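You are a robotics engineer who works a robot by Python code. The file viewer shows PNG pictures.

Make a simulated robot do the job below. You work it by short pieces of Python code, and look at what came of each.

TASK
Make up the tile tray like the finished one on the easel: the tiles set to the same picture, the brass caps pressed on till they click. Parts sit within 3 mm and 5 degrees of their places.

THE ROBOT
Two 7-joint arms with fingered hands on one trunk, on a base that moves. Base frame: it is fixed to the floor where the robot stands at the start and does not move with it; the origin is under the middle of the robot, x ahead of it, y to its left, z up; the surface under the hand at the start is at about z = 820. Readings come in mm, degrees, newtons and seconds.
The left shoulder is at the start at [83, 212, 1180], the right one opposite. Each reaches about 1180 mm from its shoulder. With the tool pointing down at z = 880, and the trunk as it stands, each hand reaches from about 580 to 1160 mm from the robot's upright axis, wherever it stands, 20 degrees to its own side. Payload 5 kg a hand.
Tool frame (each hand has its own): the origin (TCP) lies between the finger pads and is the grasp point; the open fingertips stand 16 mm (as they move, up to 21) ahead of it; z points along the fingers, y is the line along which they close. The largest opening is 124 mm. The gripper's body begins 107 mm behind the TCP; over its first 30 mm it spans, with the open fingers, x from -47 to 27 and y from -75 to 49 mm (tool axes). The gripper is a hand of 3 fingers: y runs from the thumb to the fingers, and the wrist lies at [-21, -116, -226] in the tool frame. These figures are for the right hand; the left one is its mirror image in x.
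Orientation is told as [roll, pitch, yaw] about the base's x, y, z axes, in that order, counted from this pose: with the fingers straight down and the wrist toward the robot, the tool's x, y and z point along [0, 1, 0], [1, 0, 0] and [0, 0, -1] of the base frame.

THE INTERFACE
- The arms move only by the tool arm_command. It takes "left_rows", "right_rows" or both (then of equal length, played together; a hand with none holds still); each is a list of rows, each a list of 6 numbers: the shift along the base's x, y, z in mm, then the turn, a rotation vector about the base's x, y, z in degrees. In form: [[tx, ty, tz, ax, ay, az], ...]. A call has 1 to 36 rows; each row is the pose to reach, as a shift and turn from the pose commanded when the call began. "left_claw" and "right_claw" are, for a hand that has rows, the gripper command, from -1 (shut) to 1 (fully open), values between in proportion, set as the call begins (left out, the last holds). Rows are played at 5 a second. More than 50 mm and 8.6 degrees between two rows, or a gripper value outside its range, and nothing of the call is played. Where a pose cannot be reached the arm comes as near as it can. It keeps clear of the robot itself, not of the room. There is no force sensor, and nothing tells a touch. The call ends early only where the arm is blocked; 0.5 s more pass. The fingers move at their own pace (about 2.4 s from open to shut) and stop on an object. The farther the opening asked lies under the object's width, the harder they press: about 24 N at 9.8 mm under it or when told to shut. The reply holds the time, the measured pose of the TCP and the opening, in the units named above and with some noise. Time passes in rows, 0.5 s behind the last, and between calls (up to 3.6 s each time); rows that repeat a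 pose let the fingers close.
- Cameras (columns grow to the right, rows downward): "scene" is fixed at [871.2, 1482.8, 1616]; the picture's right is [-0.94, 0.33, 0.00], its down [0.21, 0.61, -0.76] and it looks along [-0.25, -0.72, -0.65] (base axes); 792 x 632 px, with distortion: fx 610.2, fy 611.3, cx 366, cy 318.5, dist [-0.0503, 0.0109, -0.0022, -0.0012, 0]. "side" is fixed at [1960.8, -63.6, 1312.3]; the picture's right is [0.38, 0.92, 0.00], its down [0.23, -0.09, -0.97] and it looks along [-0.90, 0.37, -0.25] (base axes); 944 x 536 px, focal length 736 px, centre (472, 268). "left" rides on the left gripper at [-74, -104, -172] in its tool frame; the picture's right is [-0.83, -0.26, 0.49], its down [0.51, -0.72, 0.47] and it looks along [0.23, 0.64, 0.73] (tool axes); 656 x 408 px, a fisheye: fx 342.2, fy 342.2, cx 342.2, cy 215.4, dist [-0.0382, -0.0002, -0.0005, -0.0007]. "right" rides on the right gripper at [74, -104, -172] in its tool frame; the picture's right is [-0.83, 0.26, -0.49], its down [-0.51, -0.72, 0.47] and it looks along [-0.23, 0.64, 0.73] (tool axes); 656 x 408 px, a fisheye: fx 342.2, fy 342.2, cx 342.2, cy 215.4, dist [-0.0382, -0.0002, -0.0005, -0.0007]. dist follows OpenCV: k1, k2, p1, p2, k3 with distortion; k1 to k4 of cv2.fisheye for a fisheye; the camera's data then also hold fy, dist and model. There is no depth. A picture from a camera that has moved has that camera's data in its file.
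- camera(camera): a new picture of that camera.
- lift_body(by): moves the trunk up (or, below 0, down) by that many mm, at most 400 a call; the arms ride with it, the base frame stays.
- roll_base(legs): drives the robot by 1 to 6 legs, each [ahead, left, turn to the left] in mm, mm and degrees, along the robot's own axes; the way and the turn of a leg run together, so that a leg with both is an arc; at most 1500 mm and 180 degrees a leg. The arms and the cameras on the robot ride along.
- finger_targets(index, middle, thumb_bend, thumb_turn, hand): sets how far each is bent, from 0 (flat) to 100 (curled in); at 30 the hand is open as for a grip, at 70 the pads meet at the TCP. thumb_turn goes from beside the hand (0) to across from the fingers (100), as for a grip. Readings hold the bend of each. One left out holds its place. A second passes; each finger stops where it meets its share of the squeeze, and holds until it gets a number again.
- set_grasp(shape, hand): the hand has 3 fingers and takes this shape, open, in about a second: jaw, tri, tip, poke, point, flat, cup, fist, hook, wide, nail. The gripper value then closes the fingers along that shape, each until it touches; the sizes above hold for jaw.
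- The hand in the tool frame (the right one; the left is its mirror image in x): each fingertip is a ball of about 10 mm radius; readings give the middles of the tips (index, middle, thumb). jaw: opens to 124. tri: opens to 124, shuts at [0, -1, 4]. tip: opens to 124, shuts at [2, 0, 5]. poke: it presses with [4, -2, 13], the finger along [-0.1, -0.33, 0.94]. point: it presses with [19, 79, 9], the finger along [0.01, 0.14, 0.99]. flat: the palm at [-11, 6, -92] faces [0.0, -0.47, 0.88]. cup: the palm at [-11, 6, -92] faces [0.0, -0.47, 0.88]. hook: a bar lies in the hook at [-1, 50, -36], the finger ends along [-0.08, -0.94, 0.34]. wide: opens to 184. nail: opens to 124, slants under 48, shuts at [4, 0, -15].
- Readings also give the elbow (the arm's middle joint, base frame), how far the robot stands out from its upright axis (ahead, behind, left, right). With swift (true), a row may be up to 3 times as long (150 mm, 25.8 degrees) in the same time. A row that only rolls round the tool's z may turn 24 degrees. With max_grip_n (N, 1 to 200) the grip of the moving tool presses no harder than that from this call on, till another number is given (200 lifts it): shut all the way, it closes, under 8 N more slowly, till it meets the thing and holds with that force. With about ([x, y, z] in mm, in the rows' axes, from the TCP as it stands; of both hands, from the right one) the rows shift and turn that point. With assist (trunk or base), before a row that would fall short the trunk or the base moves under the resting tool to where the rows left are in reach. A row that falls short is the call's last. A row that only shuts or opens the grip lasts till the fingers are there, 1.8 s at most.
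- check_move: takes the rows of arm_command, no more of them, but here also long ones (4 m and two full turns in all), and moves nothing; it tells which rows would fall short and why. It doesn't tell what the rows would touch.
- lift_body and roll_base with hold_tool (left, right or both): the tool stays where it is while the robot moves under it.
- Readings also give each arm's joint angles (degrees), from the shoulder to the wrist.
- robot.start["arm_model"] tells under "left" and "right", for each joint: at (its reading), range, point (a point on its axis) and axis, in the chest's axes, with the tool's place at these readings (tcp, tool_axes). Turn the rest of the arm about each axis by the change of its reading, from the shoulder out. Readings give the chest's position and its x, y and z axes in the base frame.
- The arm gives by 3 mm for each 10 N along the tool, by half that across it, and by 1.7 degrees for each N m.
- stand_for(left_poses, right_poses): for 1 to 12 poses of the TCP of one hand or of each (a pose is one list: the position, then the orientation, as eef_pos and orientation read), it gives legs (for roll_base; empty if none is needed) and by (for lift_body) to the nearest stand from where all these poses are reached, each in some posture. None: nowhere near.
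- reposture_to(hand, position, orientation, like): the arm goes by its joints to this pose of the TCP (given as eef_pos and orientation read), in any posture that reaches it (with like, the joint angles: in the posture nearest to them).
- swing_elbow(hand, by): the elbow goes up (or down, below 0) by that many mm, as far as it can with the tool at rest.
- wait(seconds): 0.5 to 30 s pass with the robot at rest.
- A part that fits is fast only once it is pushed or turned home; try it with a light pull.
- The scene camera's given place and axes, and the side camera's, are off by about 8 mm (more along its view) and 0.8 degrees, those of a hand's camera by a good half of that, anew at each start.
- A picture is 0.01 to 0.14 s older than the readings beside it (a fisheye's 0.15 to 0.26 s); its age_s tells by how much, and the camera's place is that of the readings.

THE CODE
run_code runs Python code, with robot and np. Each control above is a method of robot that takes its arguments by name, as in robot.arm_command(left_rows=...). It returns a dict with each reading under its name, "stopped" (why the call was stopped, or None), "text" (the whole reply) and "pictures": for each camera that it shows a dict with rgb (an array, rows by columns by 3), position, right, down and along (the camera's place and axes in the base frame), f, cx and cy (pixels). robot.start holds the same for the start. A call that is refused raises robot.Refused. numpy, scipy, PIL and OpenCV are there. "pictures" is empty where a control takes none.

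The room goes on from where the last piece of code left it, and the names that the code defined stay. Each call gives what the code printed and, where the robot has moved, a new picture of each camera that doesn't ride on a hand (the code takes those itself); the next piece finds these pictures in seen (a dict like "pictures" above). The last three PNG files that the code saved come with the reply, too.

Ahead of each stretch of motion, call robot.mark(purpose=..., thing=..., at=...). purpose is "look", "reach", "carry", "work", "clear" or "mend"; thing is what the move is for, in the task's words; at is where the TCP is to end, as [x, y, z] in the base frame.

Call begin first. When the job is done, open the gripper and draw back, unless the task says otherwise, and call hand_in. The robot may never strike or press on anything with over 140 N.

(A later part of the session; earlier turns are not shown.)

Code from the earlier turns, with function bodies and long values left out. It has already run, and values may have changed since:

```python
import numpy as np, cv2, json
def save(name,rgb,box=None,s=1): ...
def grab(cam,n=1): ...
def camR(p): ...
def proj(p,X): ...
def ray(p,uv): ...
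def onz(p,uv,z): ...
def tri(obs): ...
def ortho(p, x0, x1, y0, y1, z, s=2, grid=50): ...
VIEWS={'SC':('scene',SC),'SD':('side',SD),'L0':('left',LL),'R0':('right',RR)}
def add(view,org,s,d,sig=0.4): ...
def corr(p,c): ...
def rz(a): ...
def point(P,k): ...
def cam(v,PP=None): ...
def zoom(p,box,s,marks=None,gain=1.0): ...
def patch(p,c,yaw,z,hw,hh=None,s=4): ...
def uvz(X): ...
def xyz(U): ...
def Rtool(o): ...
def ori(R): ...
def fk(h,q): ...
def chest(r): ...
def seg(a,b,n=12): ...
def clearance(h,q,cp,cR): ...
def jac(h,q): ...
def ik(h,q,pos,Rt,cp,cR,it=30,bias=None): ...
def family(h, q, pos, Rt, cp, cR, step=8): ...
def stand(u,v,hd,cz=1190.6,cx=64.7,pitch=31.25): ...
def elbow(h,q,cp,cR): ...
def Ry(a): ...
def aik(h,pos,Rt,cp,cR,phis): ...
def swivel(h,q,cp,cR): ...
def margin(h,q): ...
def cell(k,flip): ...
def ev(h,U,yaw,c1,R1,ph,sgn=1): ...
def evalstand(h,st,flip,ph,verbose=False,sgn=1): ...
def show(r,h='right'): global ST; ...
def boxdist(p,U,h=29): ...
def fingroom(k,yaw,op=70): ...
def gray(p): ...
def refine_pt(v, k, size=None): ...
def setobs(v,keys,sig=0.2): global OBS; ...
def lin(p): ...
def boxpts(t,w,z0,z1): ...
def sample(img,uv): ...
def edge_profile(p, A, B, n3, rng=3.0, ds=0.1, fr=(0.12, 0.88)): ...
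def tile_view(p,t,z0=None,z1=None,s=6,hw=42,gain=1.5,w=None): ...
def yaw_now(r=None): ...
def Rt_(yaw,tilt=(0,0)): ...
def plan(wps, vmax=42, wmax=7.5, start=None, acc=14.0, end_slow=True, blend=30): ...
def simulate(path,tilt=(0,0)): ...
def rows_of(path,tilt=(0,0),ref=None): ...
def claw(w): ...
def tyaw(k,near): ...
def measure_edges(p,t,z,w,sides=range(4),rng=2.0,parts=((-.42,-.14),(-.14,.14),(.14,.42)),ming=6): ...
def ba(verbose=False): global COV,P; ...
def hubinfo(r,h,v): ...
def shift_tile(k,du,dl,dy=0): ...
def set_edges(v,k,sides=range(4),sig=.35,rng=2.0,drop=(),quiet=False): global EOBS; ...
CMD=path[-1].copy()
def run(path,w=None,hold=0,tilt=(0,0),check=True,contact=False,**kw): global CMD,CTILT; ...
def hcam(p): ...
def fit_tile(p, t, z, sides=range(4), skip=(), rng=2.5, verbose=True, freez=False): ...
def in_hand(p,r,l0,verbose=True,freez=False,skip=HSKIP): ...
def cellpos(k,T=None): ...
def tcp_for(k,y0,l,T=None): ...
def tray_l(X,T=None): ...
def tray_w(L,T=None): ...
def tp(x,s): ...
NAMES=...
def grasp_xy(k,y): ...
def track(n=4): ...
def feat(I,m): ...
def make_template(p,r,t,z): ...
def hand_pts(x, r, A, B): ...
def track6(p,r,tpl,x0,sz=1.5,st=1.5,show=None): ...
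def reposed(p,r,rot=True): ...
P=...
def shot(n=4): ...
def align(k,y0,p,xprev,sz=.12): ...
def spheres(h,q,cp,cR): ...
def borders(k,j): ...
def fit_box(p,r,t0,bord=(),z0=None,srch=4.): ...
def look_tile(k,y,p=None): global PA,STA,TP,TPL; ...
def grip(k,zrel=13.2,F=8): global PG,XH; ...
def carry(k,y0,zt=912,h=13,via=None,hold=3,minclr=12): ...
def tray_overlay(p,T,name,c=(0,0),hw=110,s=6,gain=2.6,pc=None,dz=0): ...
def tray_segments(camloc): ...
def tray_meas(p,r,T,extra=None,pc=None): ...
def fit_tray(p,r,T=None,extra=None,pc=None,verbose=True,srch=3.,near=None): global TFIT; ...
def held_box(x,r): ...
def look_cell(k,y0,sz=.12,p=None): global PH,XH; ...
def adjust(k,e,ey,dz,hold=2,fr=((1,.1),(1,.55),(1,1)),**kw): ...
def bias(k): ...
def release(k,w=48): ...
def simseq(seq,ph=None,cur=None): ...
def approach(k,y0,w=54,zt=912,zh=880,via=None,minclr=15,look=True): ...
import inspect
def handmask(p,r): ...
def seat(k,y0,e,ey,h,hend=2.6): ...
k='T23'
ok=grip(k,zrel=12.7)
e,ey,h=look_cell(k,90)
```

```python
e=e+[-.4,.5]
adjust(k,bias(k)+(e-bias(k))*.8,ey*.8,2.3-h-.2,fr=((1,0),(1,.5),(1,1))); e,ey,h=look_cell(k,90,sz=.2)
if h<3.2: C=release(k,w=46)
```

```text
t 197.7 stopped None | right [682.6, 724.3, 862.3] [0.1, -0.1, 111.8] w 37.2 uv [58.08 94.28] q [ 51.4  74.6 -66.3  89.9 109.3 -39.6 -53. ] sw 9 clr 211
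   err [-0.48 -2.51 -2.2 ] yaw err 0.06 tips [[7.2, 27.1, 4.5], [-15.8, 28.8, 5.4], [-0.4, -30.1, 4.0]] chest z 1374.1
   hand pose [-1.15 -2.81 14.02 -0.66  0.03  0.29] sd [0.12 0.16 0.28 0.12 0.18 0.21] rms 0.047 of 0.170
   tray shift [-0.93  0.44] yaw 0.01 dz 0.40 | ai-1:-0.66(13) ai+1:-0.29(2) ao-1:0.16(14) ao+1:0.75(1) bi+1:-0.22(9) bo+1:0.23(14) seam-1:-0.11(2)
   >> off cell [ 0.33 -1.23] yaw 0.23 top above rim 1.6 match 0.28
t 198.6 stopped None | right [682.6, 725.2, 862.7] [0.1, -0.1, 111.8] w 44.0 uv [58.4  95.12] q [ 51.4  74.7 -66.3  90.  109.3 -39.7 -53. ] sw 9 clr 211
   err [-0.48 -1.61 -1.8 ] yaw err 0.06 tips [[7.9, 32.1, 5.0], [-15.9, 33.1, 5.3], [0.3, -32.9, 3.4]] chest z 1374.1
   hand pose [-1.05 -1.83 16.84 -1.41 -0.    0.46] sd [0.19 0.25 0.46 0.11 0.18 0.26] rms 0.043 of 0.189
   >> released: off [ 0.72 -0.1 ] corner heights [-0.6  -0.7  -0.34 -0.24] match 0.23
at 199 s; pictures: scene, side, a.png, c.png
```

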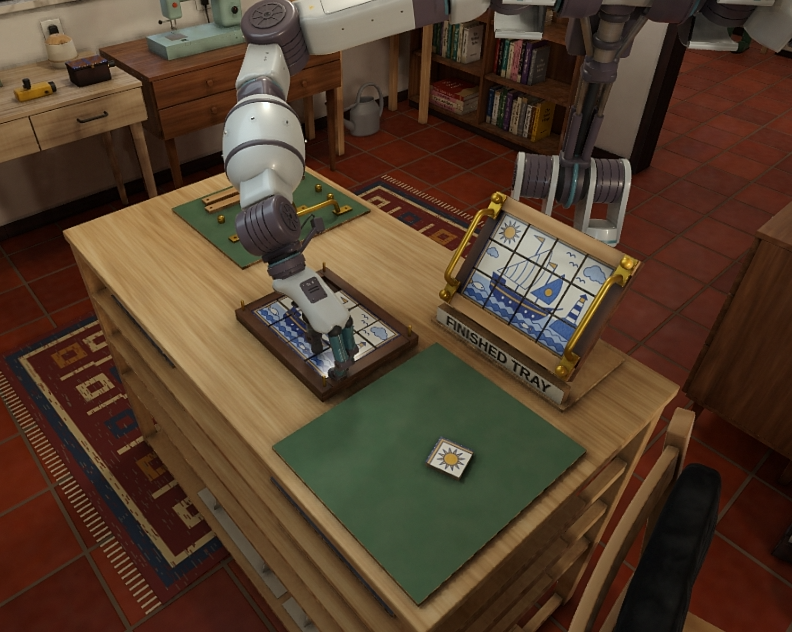

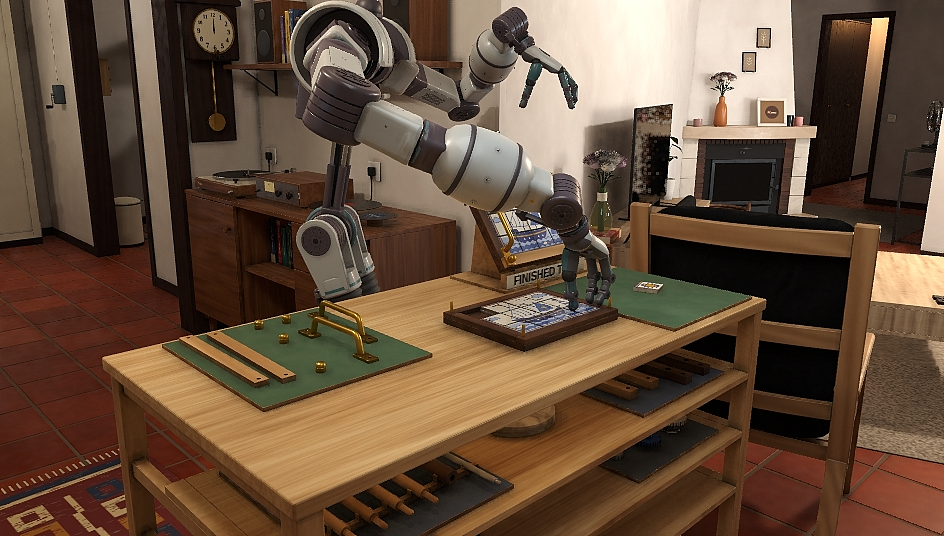

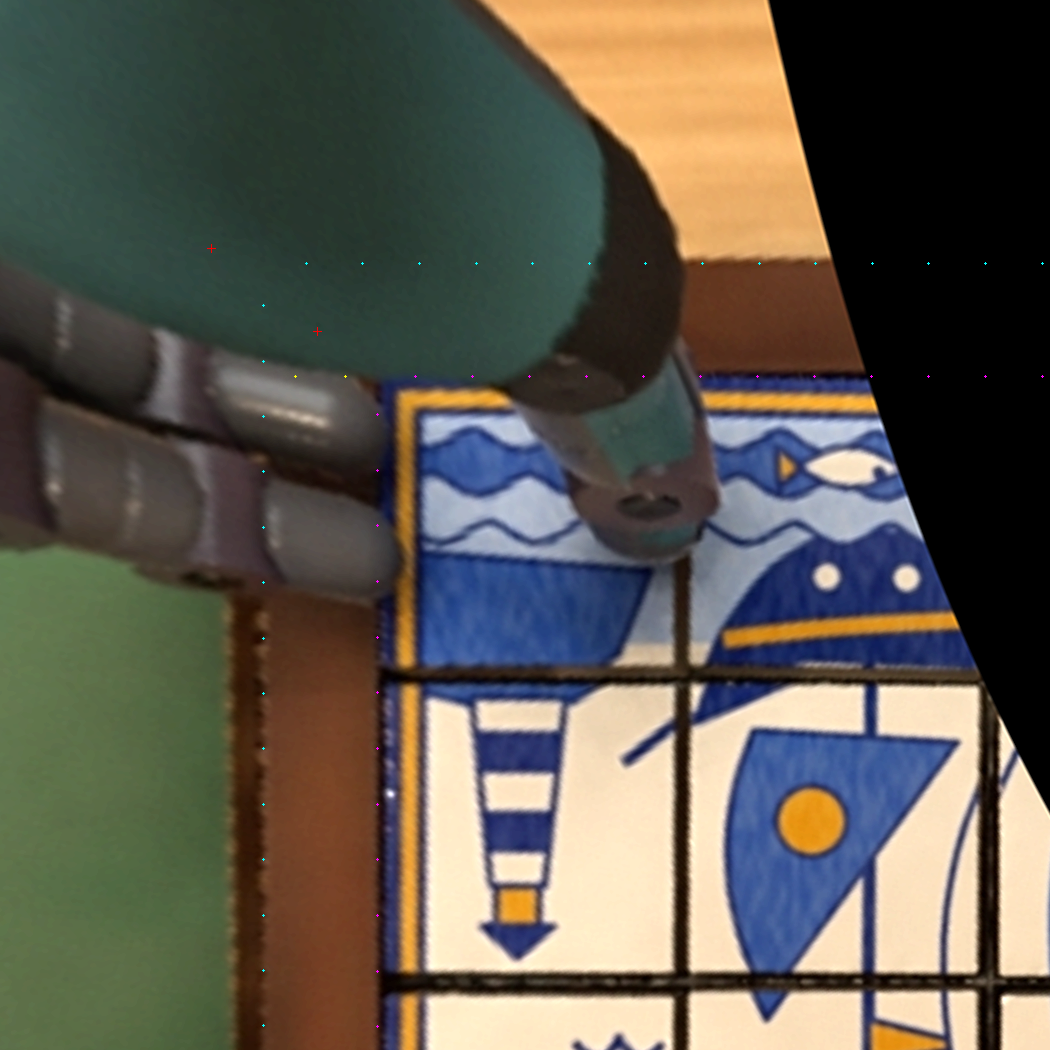

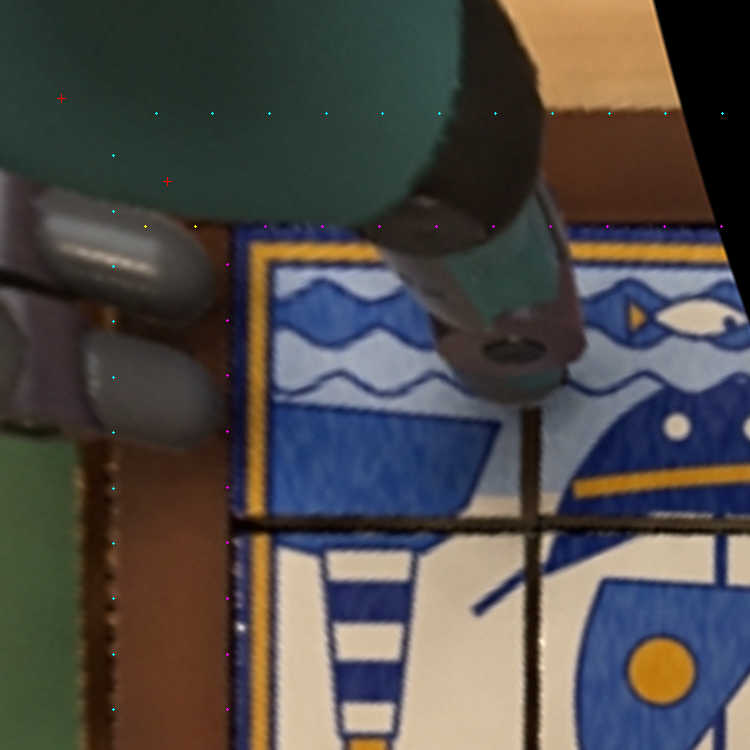

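```python
k='T00'; print(NAMES[k],P[k],uvz(np.r_[P[k][:2],0]))
t,z=approach(k,109)
o=simulate(np.array([CMD+[0,0,-d_,0] for d_ in (10,20,30)]))
```

```text
sun tile [ 560.33  978.28 -139.41] [ 34.3  375.15   0.  ]
sim rows 12 min-norm: clr 172 mar 51 sw -12..9 end -12 err 0.0001 | fixed swivel: clr 172 mar 45
t 201.6 stopped None | right [557.4, 978.9, 881.5] [0.0, -0.1, 130.8] w 53.9 uv [ 31.78 376.78] q [ 66.4  45.  -68.   71.8  99.1 -56.3 -54.9] sw -11 clr 171
   err [-1.24 -0.45 -0.3 ] yaw err 0.21 tips [[8.1, 35.7, 5.3], [-15.9, 36.7, 4.6], [0.1, -37.9, 3.5]] chest z 1373.9
   box 0t:0.03(6) 1t:0.34(2) 2b:0.15(3) 2g:0.80(1) 2h:0.35(1) 2t:-0.36(2) 3b:-0.14(6) 3g:0.50(5) 3h:0.11(5) 3t:-0.52(6)
   tile vs estimate [-1.17  1.89  0.27] z 837.7
sim rows 3 min-norm: clr 165 mar 59 sw -11..-11 end -11 err 0.0003 | fixed swivel: clr 165 mar 59
at 202 s; pictures: scene, side, a.png
```

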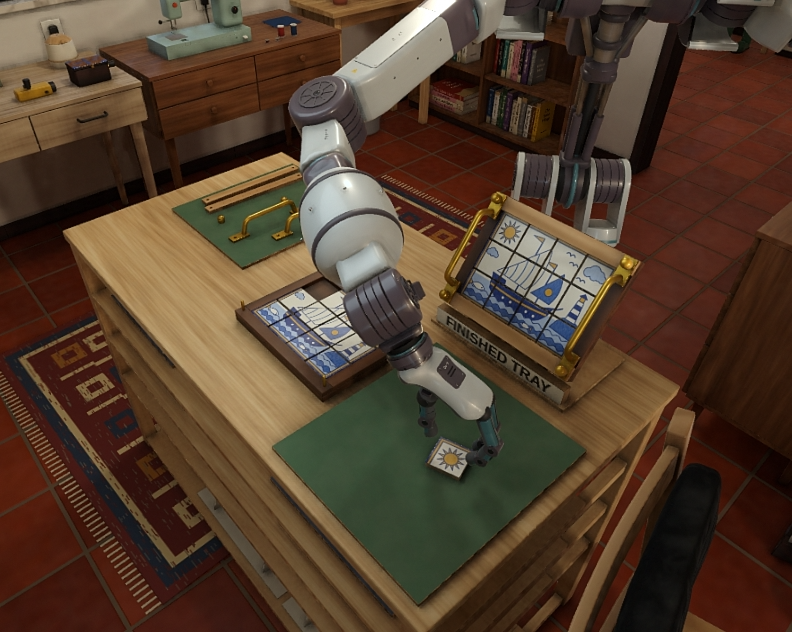

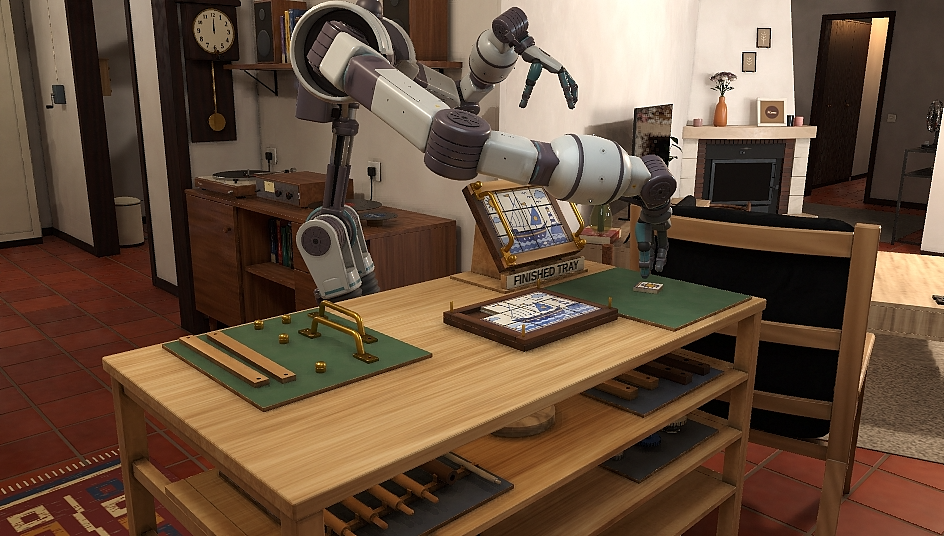

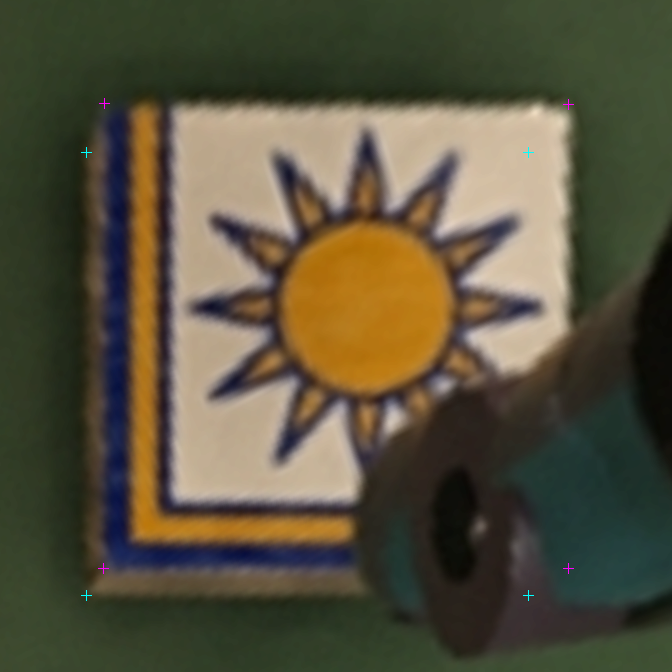

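```python
ok=grip(k,zrel=12.6); print(ok)
if ok:
    carry(k,90,h=15.5,hold=4); e,ey,h=look_cell(k,90)
```

```text
t 202.9 stopped None | right [559.3, 978.7, 848.6] [0.0, -0.2, 130.7] w 53.9 uv [ 33.49 375.91] q [ 64.4  43.4 -67.4  68.9  99.1 -55.1 -57.7] sw -12 clr 163
   err [ 1.07 -1.37 -1.99] yaw err 0.04 tips [[8.1, 35.7, 5.3], [-15.9, 36.7, 4.6], [0.1, -37.9, 3.5]] chest z 1373.9
t 204.6 stopped None | right [557.9, 978.7, 852.7] [-0.1, -0.3, 130.7] w 40.1 uv [ 32.18 376.41] q [ 64.5  43.5 -67.4  69.1  99.1 -55.2 -57.5] sw -12 clr 165
   err [-0.33 -1.37  2.11] yaw err 0.04 tips [[8.0, 27.0, 5.0], [-16.2, 30.5, 4.4], [-0.2, -28.8, 2.9]] chest z 1375.6
   hand pose [-1.68 -0.49 14.17  0.02 -0.03 -0.04] sd [0.11 0.18 0.3  0.06 0.21 0.18] rms 0.050 of 0.286
   expected [-1.89  0.22 15.01  0.17  0.    0.  ] match 0.17 width 40.1
True
sim rows 18 min-norm: clr 122 mar 28 sw -12..36 end 36 err 0.0001 | fixed swivel: clr 122 mar 33
t 209.2 stopped None | right [634.1, 507.9, 872.6] [0.2, -0.1, 110.9] w 37.1 uv [-64.33 -90.65] q [ 48.4  99.1 -82.1 109.2 135.7 -24.5 -79.4] sw 36 clr 181
   err [-0.43 -0.5  -1.26] yaw err 0.03 tips [[8.0, 27.0, 5.0], [-16.2, 30.5, 4.4], [-0.2, -28.8, 2.9]] chest z 1370.9
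   hand pose [-1.32 -1.12 14.29 -0.35  0.1   0.74] sd [0.09 0.14 0.25 0.06 0.2  0.18] rms 0.053 of 0.284
   tray shift [-1.31 -0.23] yaw -0.02 dz 0.69 | ai-1:-0.63(10) ai+1:-0.68(5) ao-1:0.15(25) ao+1:-0.10(8) aob-1:0.28(22) bi-1:-0.28(8) bi+1:0.71(1) bo-1:0.02(11) bo+1:0.53(6) bob-1:0.14(10) seam-1:0.25(4)
   >> off cell [1.16 0.45] yaw -0.32 top above rim 11.3 match 0.19
at 209 s; pictures: scene, side, b.png, a.png
```

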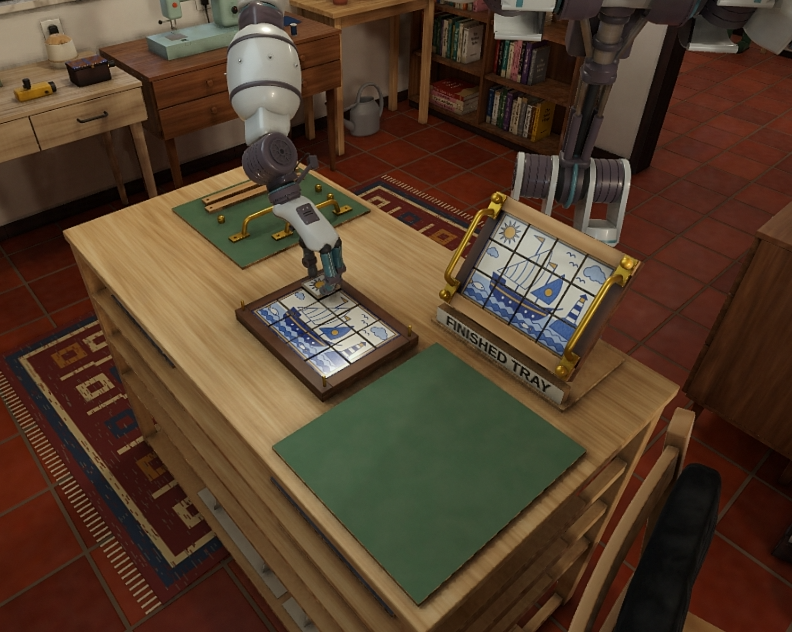

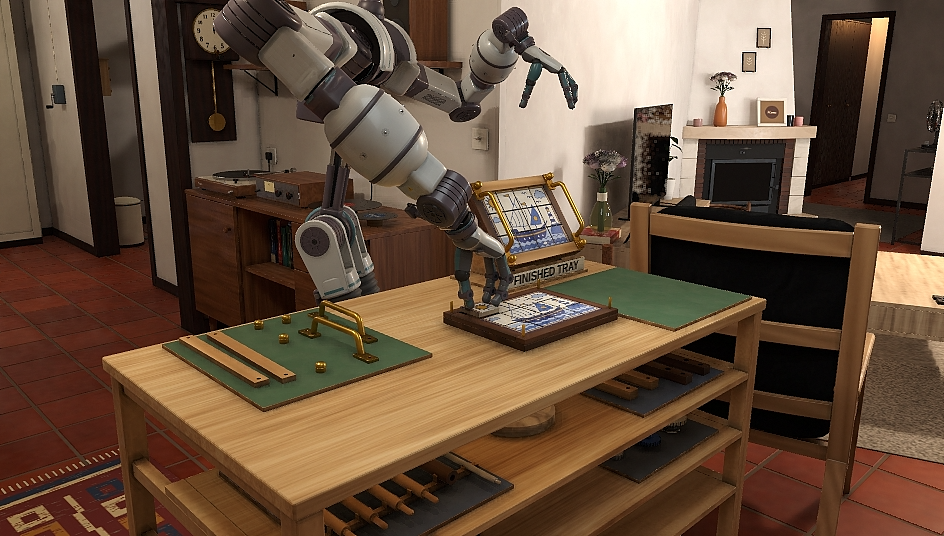

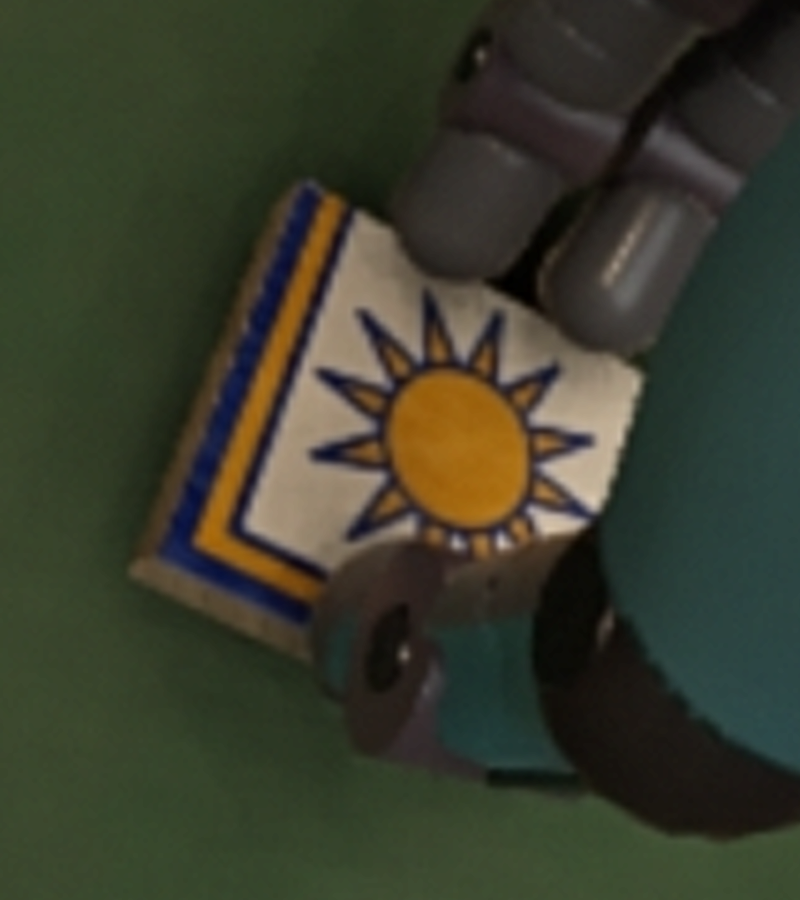

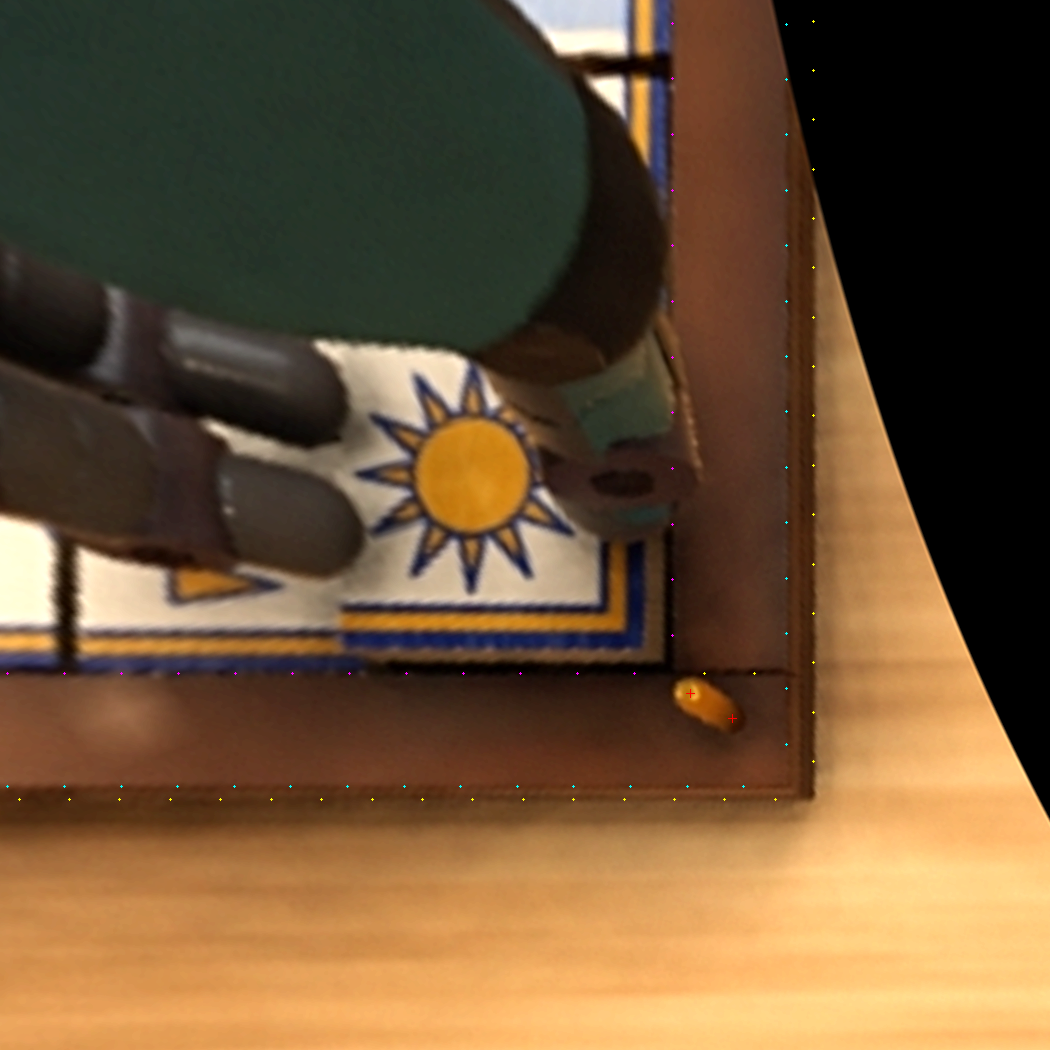

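```python
e,ey,h=seat(k,90,e,ey,h,hend=2.4)
print(e,ey,h)
```

```text
t 210.5 stopped None | right [633.6, 507.7, 868.6] [0.2, -0.1, 111.5] w 37.1 uv [-64.87 -90.66] q [ 48.4  98.7 -82.5 108.9 136.  -24.5 -80.3] sw 36 clr 180
   err [-0.25 -0.92 -0.46] yaw err 0.31 tips [[8.0, 27.0, 5.0], [-16.2, 30.5, 4.4], [-0.2, -28.8, 2.9]] chest z 1370.9
   hand pose [-1.34 -1.09 14.35 -0.35  0.05  0.74] sd [0.07 0.1  0.17 0.06 0.19 0.17] rms 0.052 of 0.284
   tray shift [-0.56  0.02] yaw 0.15 dz 0.60 | ai-1:-0.67(11) ai+1:-0.66(3) ao-1:0.28(25) ao+1:0.31(6) aob-1:0.52(20) bi-1:-0.38(6) bi+1:-1.19(2) bo-1:0.01(11) bob-1:0.10(10) seam-1:0.16(4)
   >> off cell [-0.38  0.42] yaw 0.11 top above rim 7.3 match 0.18
t 211.7 stopped None | right [633.8, 507.7, 862.3] [0.3, -0.1, 110.8] w 37.1 uv [-64.68 -90.73] q [ 48.3  98.2 -82.8 108.6 136.3 -23.9 -80.4] sw 36 clr 178
   err [-0.46 -0.99 -1.52] yaw err -0.30 tips [[8.0, 27.0, 5.0], [-16.2, 30.5, 4.4], [-0.2, -28.8, 2.9]] chest z 1370.9
   hand pose [-1.4  -1.   14.49 -0.3   0.06  0.69] sd [0.09 0.15 0.25 0.06 0.2  0.19] rms 0.053 of 0.284
   tray shift [-0.36 -0.53] yaw -0.07 dz -0.13 | ai-1:-0.67(11) ai+1:0.36(2) ao-1:0.12(25) ao+1:-0.55(8) aob-1:0.34(19) bi-1:-0.05(6) bi+1:1.13(1) bo-1:-0.01(11) bo+1:0.36(7) bob-1:0.08(10) seam-1:0.09(3)
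   >> off cell [-0.01  0.74] yaw -0.32 top above rim 1.6 match 0.19
[-0.01  0.74] -0.318371913685894 1.6324290495764444
at 212 s; pictures: scene, side, a.png
```

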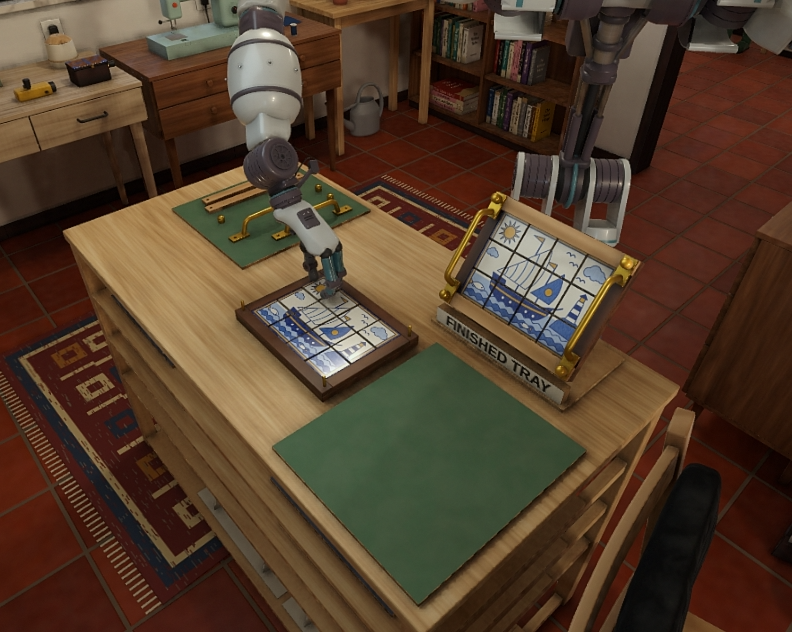

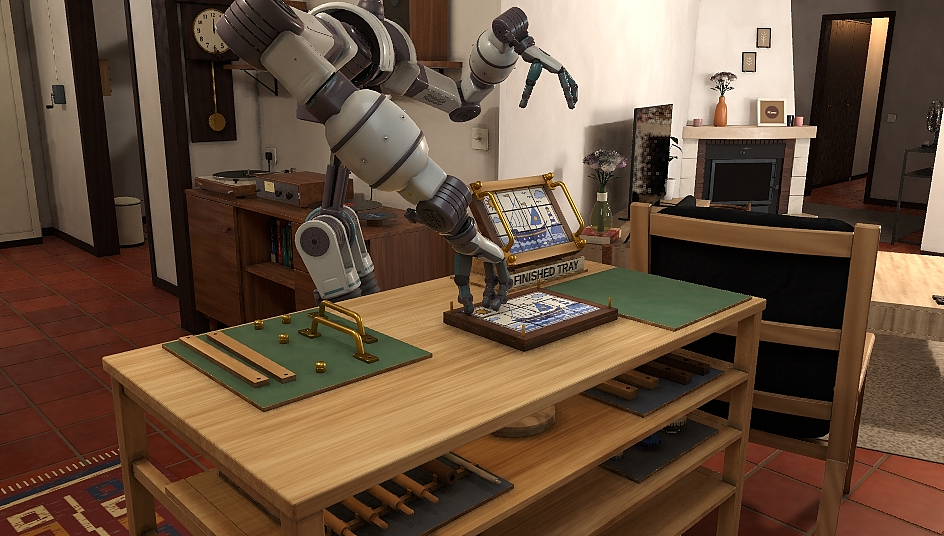

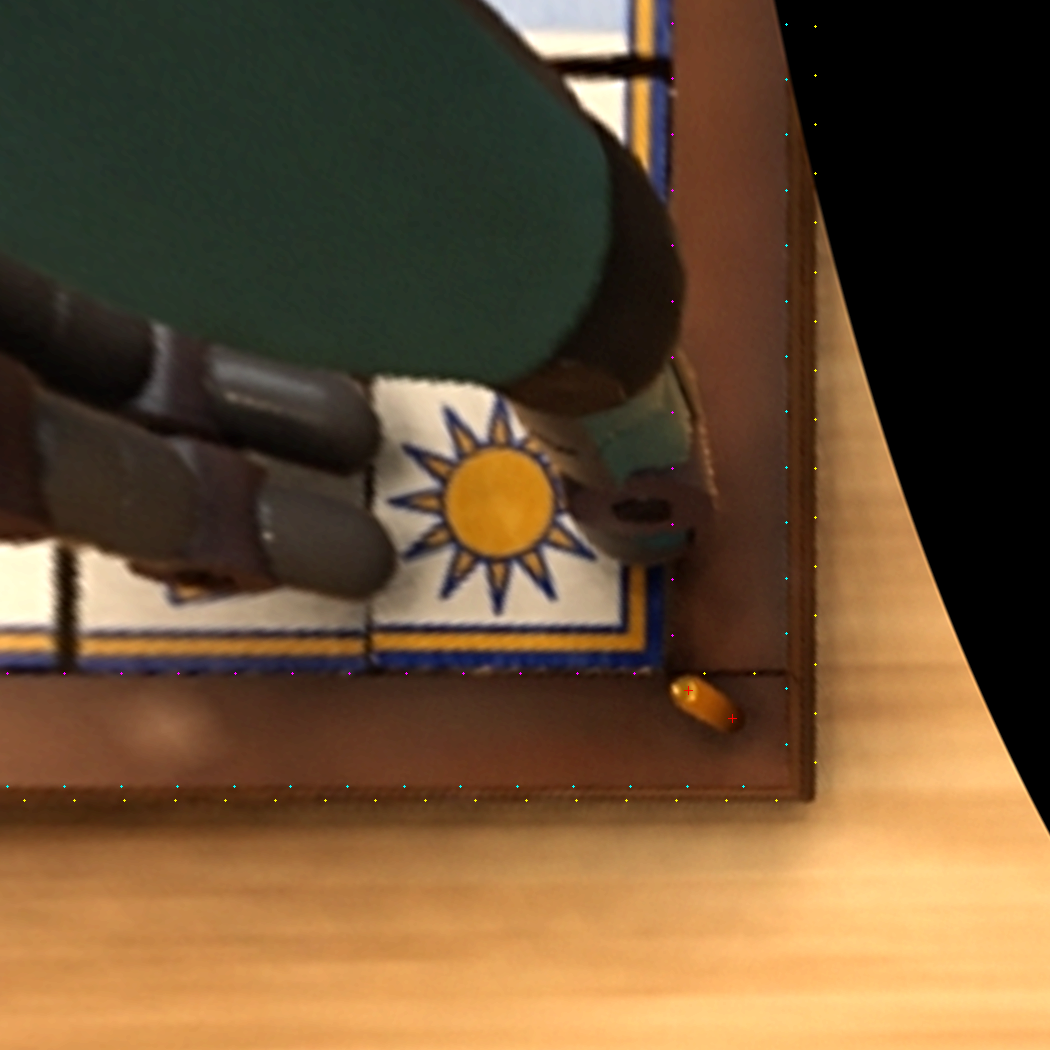

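```python
C=release(k,w=46)
SCx=grab('scene',8); SDx=grab('side',8)
print(type(SCx), SCx.keys() if isinstance(SCx,dict) else None)
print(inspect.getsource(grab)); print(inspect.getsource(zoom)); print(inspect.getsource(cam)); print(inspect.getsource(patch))
print({k_:(v.keys() if isinstance(v,dict) else type(v)) for k_,v in VIEWS.items()})
```

```text
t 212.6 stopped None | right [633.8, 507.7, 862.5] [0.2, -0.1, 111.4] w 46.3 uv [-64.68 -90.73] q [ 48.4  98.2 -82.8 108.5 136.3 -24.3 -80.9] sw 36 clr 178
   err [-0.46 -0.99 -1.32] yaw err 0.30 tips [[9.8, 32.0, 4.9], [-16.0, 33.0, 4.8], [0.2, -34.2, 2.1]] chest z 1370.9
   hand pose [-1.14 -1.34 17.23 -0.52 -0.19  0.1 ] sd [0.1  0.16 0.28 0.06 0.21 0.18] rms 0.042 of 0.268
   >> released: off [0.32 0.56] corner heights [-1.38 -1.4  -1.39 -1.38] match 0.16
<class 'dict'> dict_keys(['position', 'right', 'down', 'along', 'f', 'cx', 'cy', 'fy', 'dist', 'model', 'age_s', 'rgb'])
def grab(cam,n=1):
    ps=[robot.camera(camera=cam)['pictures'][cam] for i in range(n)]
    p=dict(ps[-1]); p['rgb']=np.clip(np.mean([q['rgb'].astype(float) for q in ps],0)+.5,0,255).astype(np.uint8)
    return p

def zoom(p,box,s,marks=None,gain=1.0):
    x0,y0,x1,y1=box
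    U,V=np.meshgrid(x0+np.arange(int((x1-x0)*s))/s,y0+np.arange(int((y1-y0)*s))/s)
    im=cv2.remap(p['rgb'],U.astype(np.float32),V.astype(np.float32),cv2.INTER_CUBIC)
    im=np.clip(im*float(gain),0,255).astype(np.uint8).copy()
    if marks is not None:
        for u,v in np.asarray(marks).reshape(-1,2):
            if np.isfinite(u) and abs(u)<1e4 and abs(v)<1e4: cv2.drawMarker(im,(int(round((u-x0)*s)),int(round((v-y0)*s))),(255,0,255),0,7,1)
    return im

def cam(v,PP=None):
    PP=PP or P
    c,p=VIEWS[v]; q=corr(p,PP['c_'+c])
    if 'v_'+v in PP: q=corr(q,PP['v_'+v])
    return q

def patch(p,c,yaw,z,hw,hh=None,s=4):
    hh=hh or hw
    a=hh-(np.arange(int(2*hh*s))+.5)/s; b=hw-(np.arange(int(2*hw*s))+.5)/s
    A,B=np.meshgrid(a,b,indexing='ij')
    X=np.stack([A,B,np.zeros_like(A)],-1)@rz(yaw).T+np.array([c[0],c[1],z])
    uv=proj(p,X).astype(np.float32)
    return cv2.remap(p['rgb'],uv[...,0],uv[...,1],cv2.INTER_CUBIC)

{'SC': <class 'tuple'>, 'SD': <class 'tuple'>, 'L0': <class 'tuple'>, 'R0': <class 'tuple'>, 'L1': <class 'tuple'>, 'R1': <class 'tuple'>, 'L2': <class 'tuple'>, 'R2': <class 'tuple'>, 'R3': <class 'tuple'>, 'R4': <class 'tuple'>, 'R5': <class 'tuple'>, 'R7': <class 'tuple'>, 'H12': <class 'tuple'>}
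at 213 s; pictures: scene, side, c.png
```

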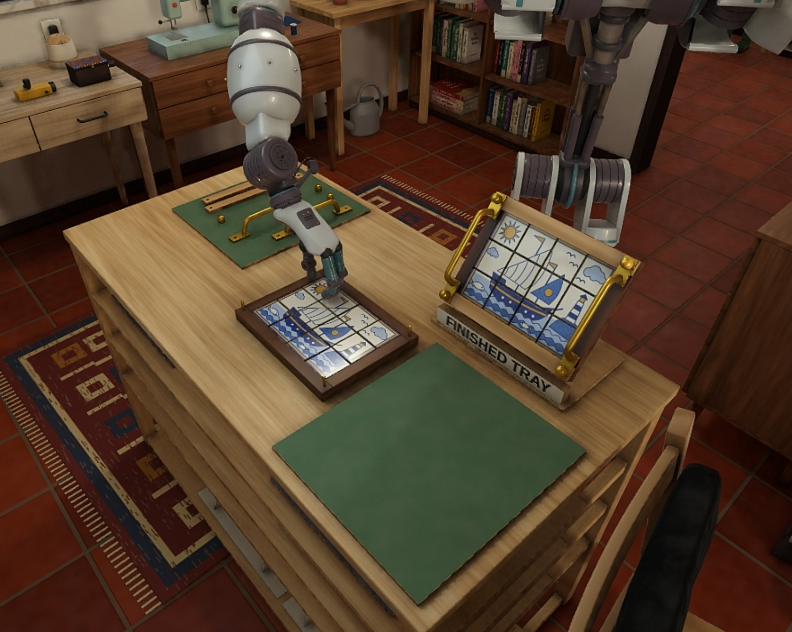

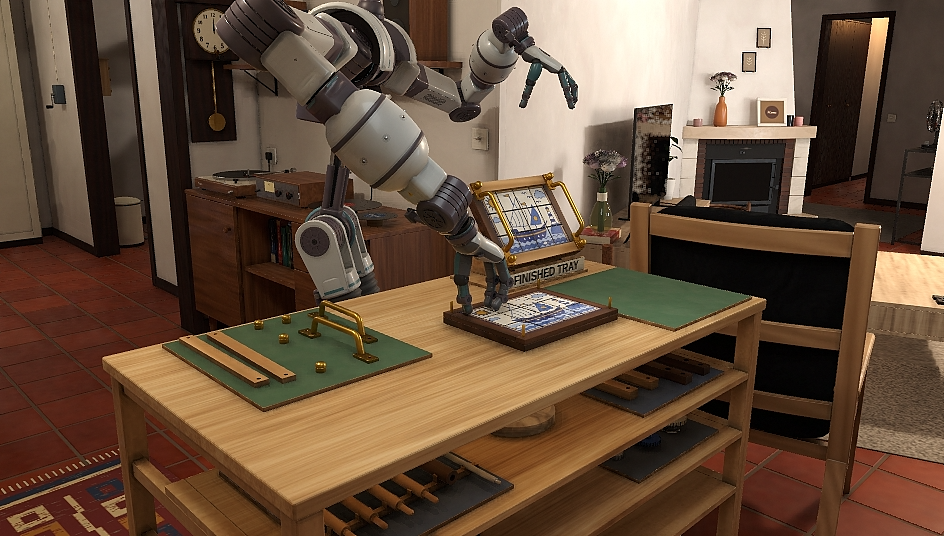

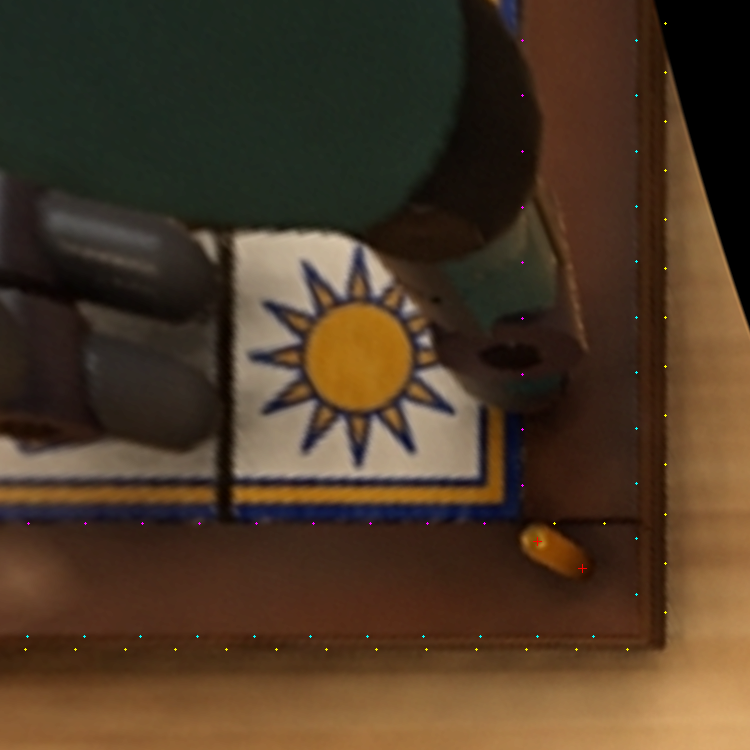

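```python
save('a.png',zoom(SCx,(425,180,655,410),5,gain=1.4))
save('b.png',zoom(SDx,(150,285,440,415),5,gain=1.2))
for v in ('R0','R2','L0','R1'):
    c=cam(v); print(v,uvz(c['position']),c['rgb'].shape)
c=cam('R2'); save('c.png',zoom(c,(0,0,656,408),2,gain=1.6))
```

```text
R0 [-238.17 -419.43 1316.51] (408, 656, 3)
R2 [-102.11 -536.69 1266.76] (408, 656, 3)
L0 [-222.57   10.42 1239.17] (408, 656, 3)
R1 [-236.35 -420.32 1494.55] (408, 656, 3)
at 213 s; pictures: a.png, b.png, c.png
```

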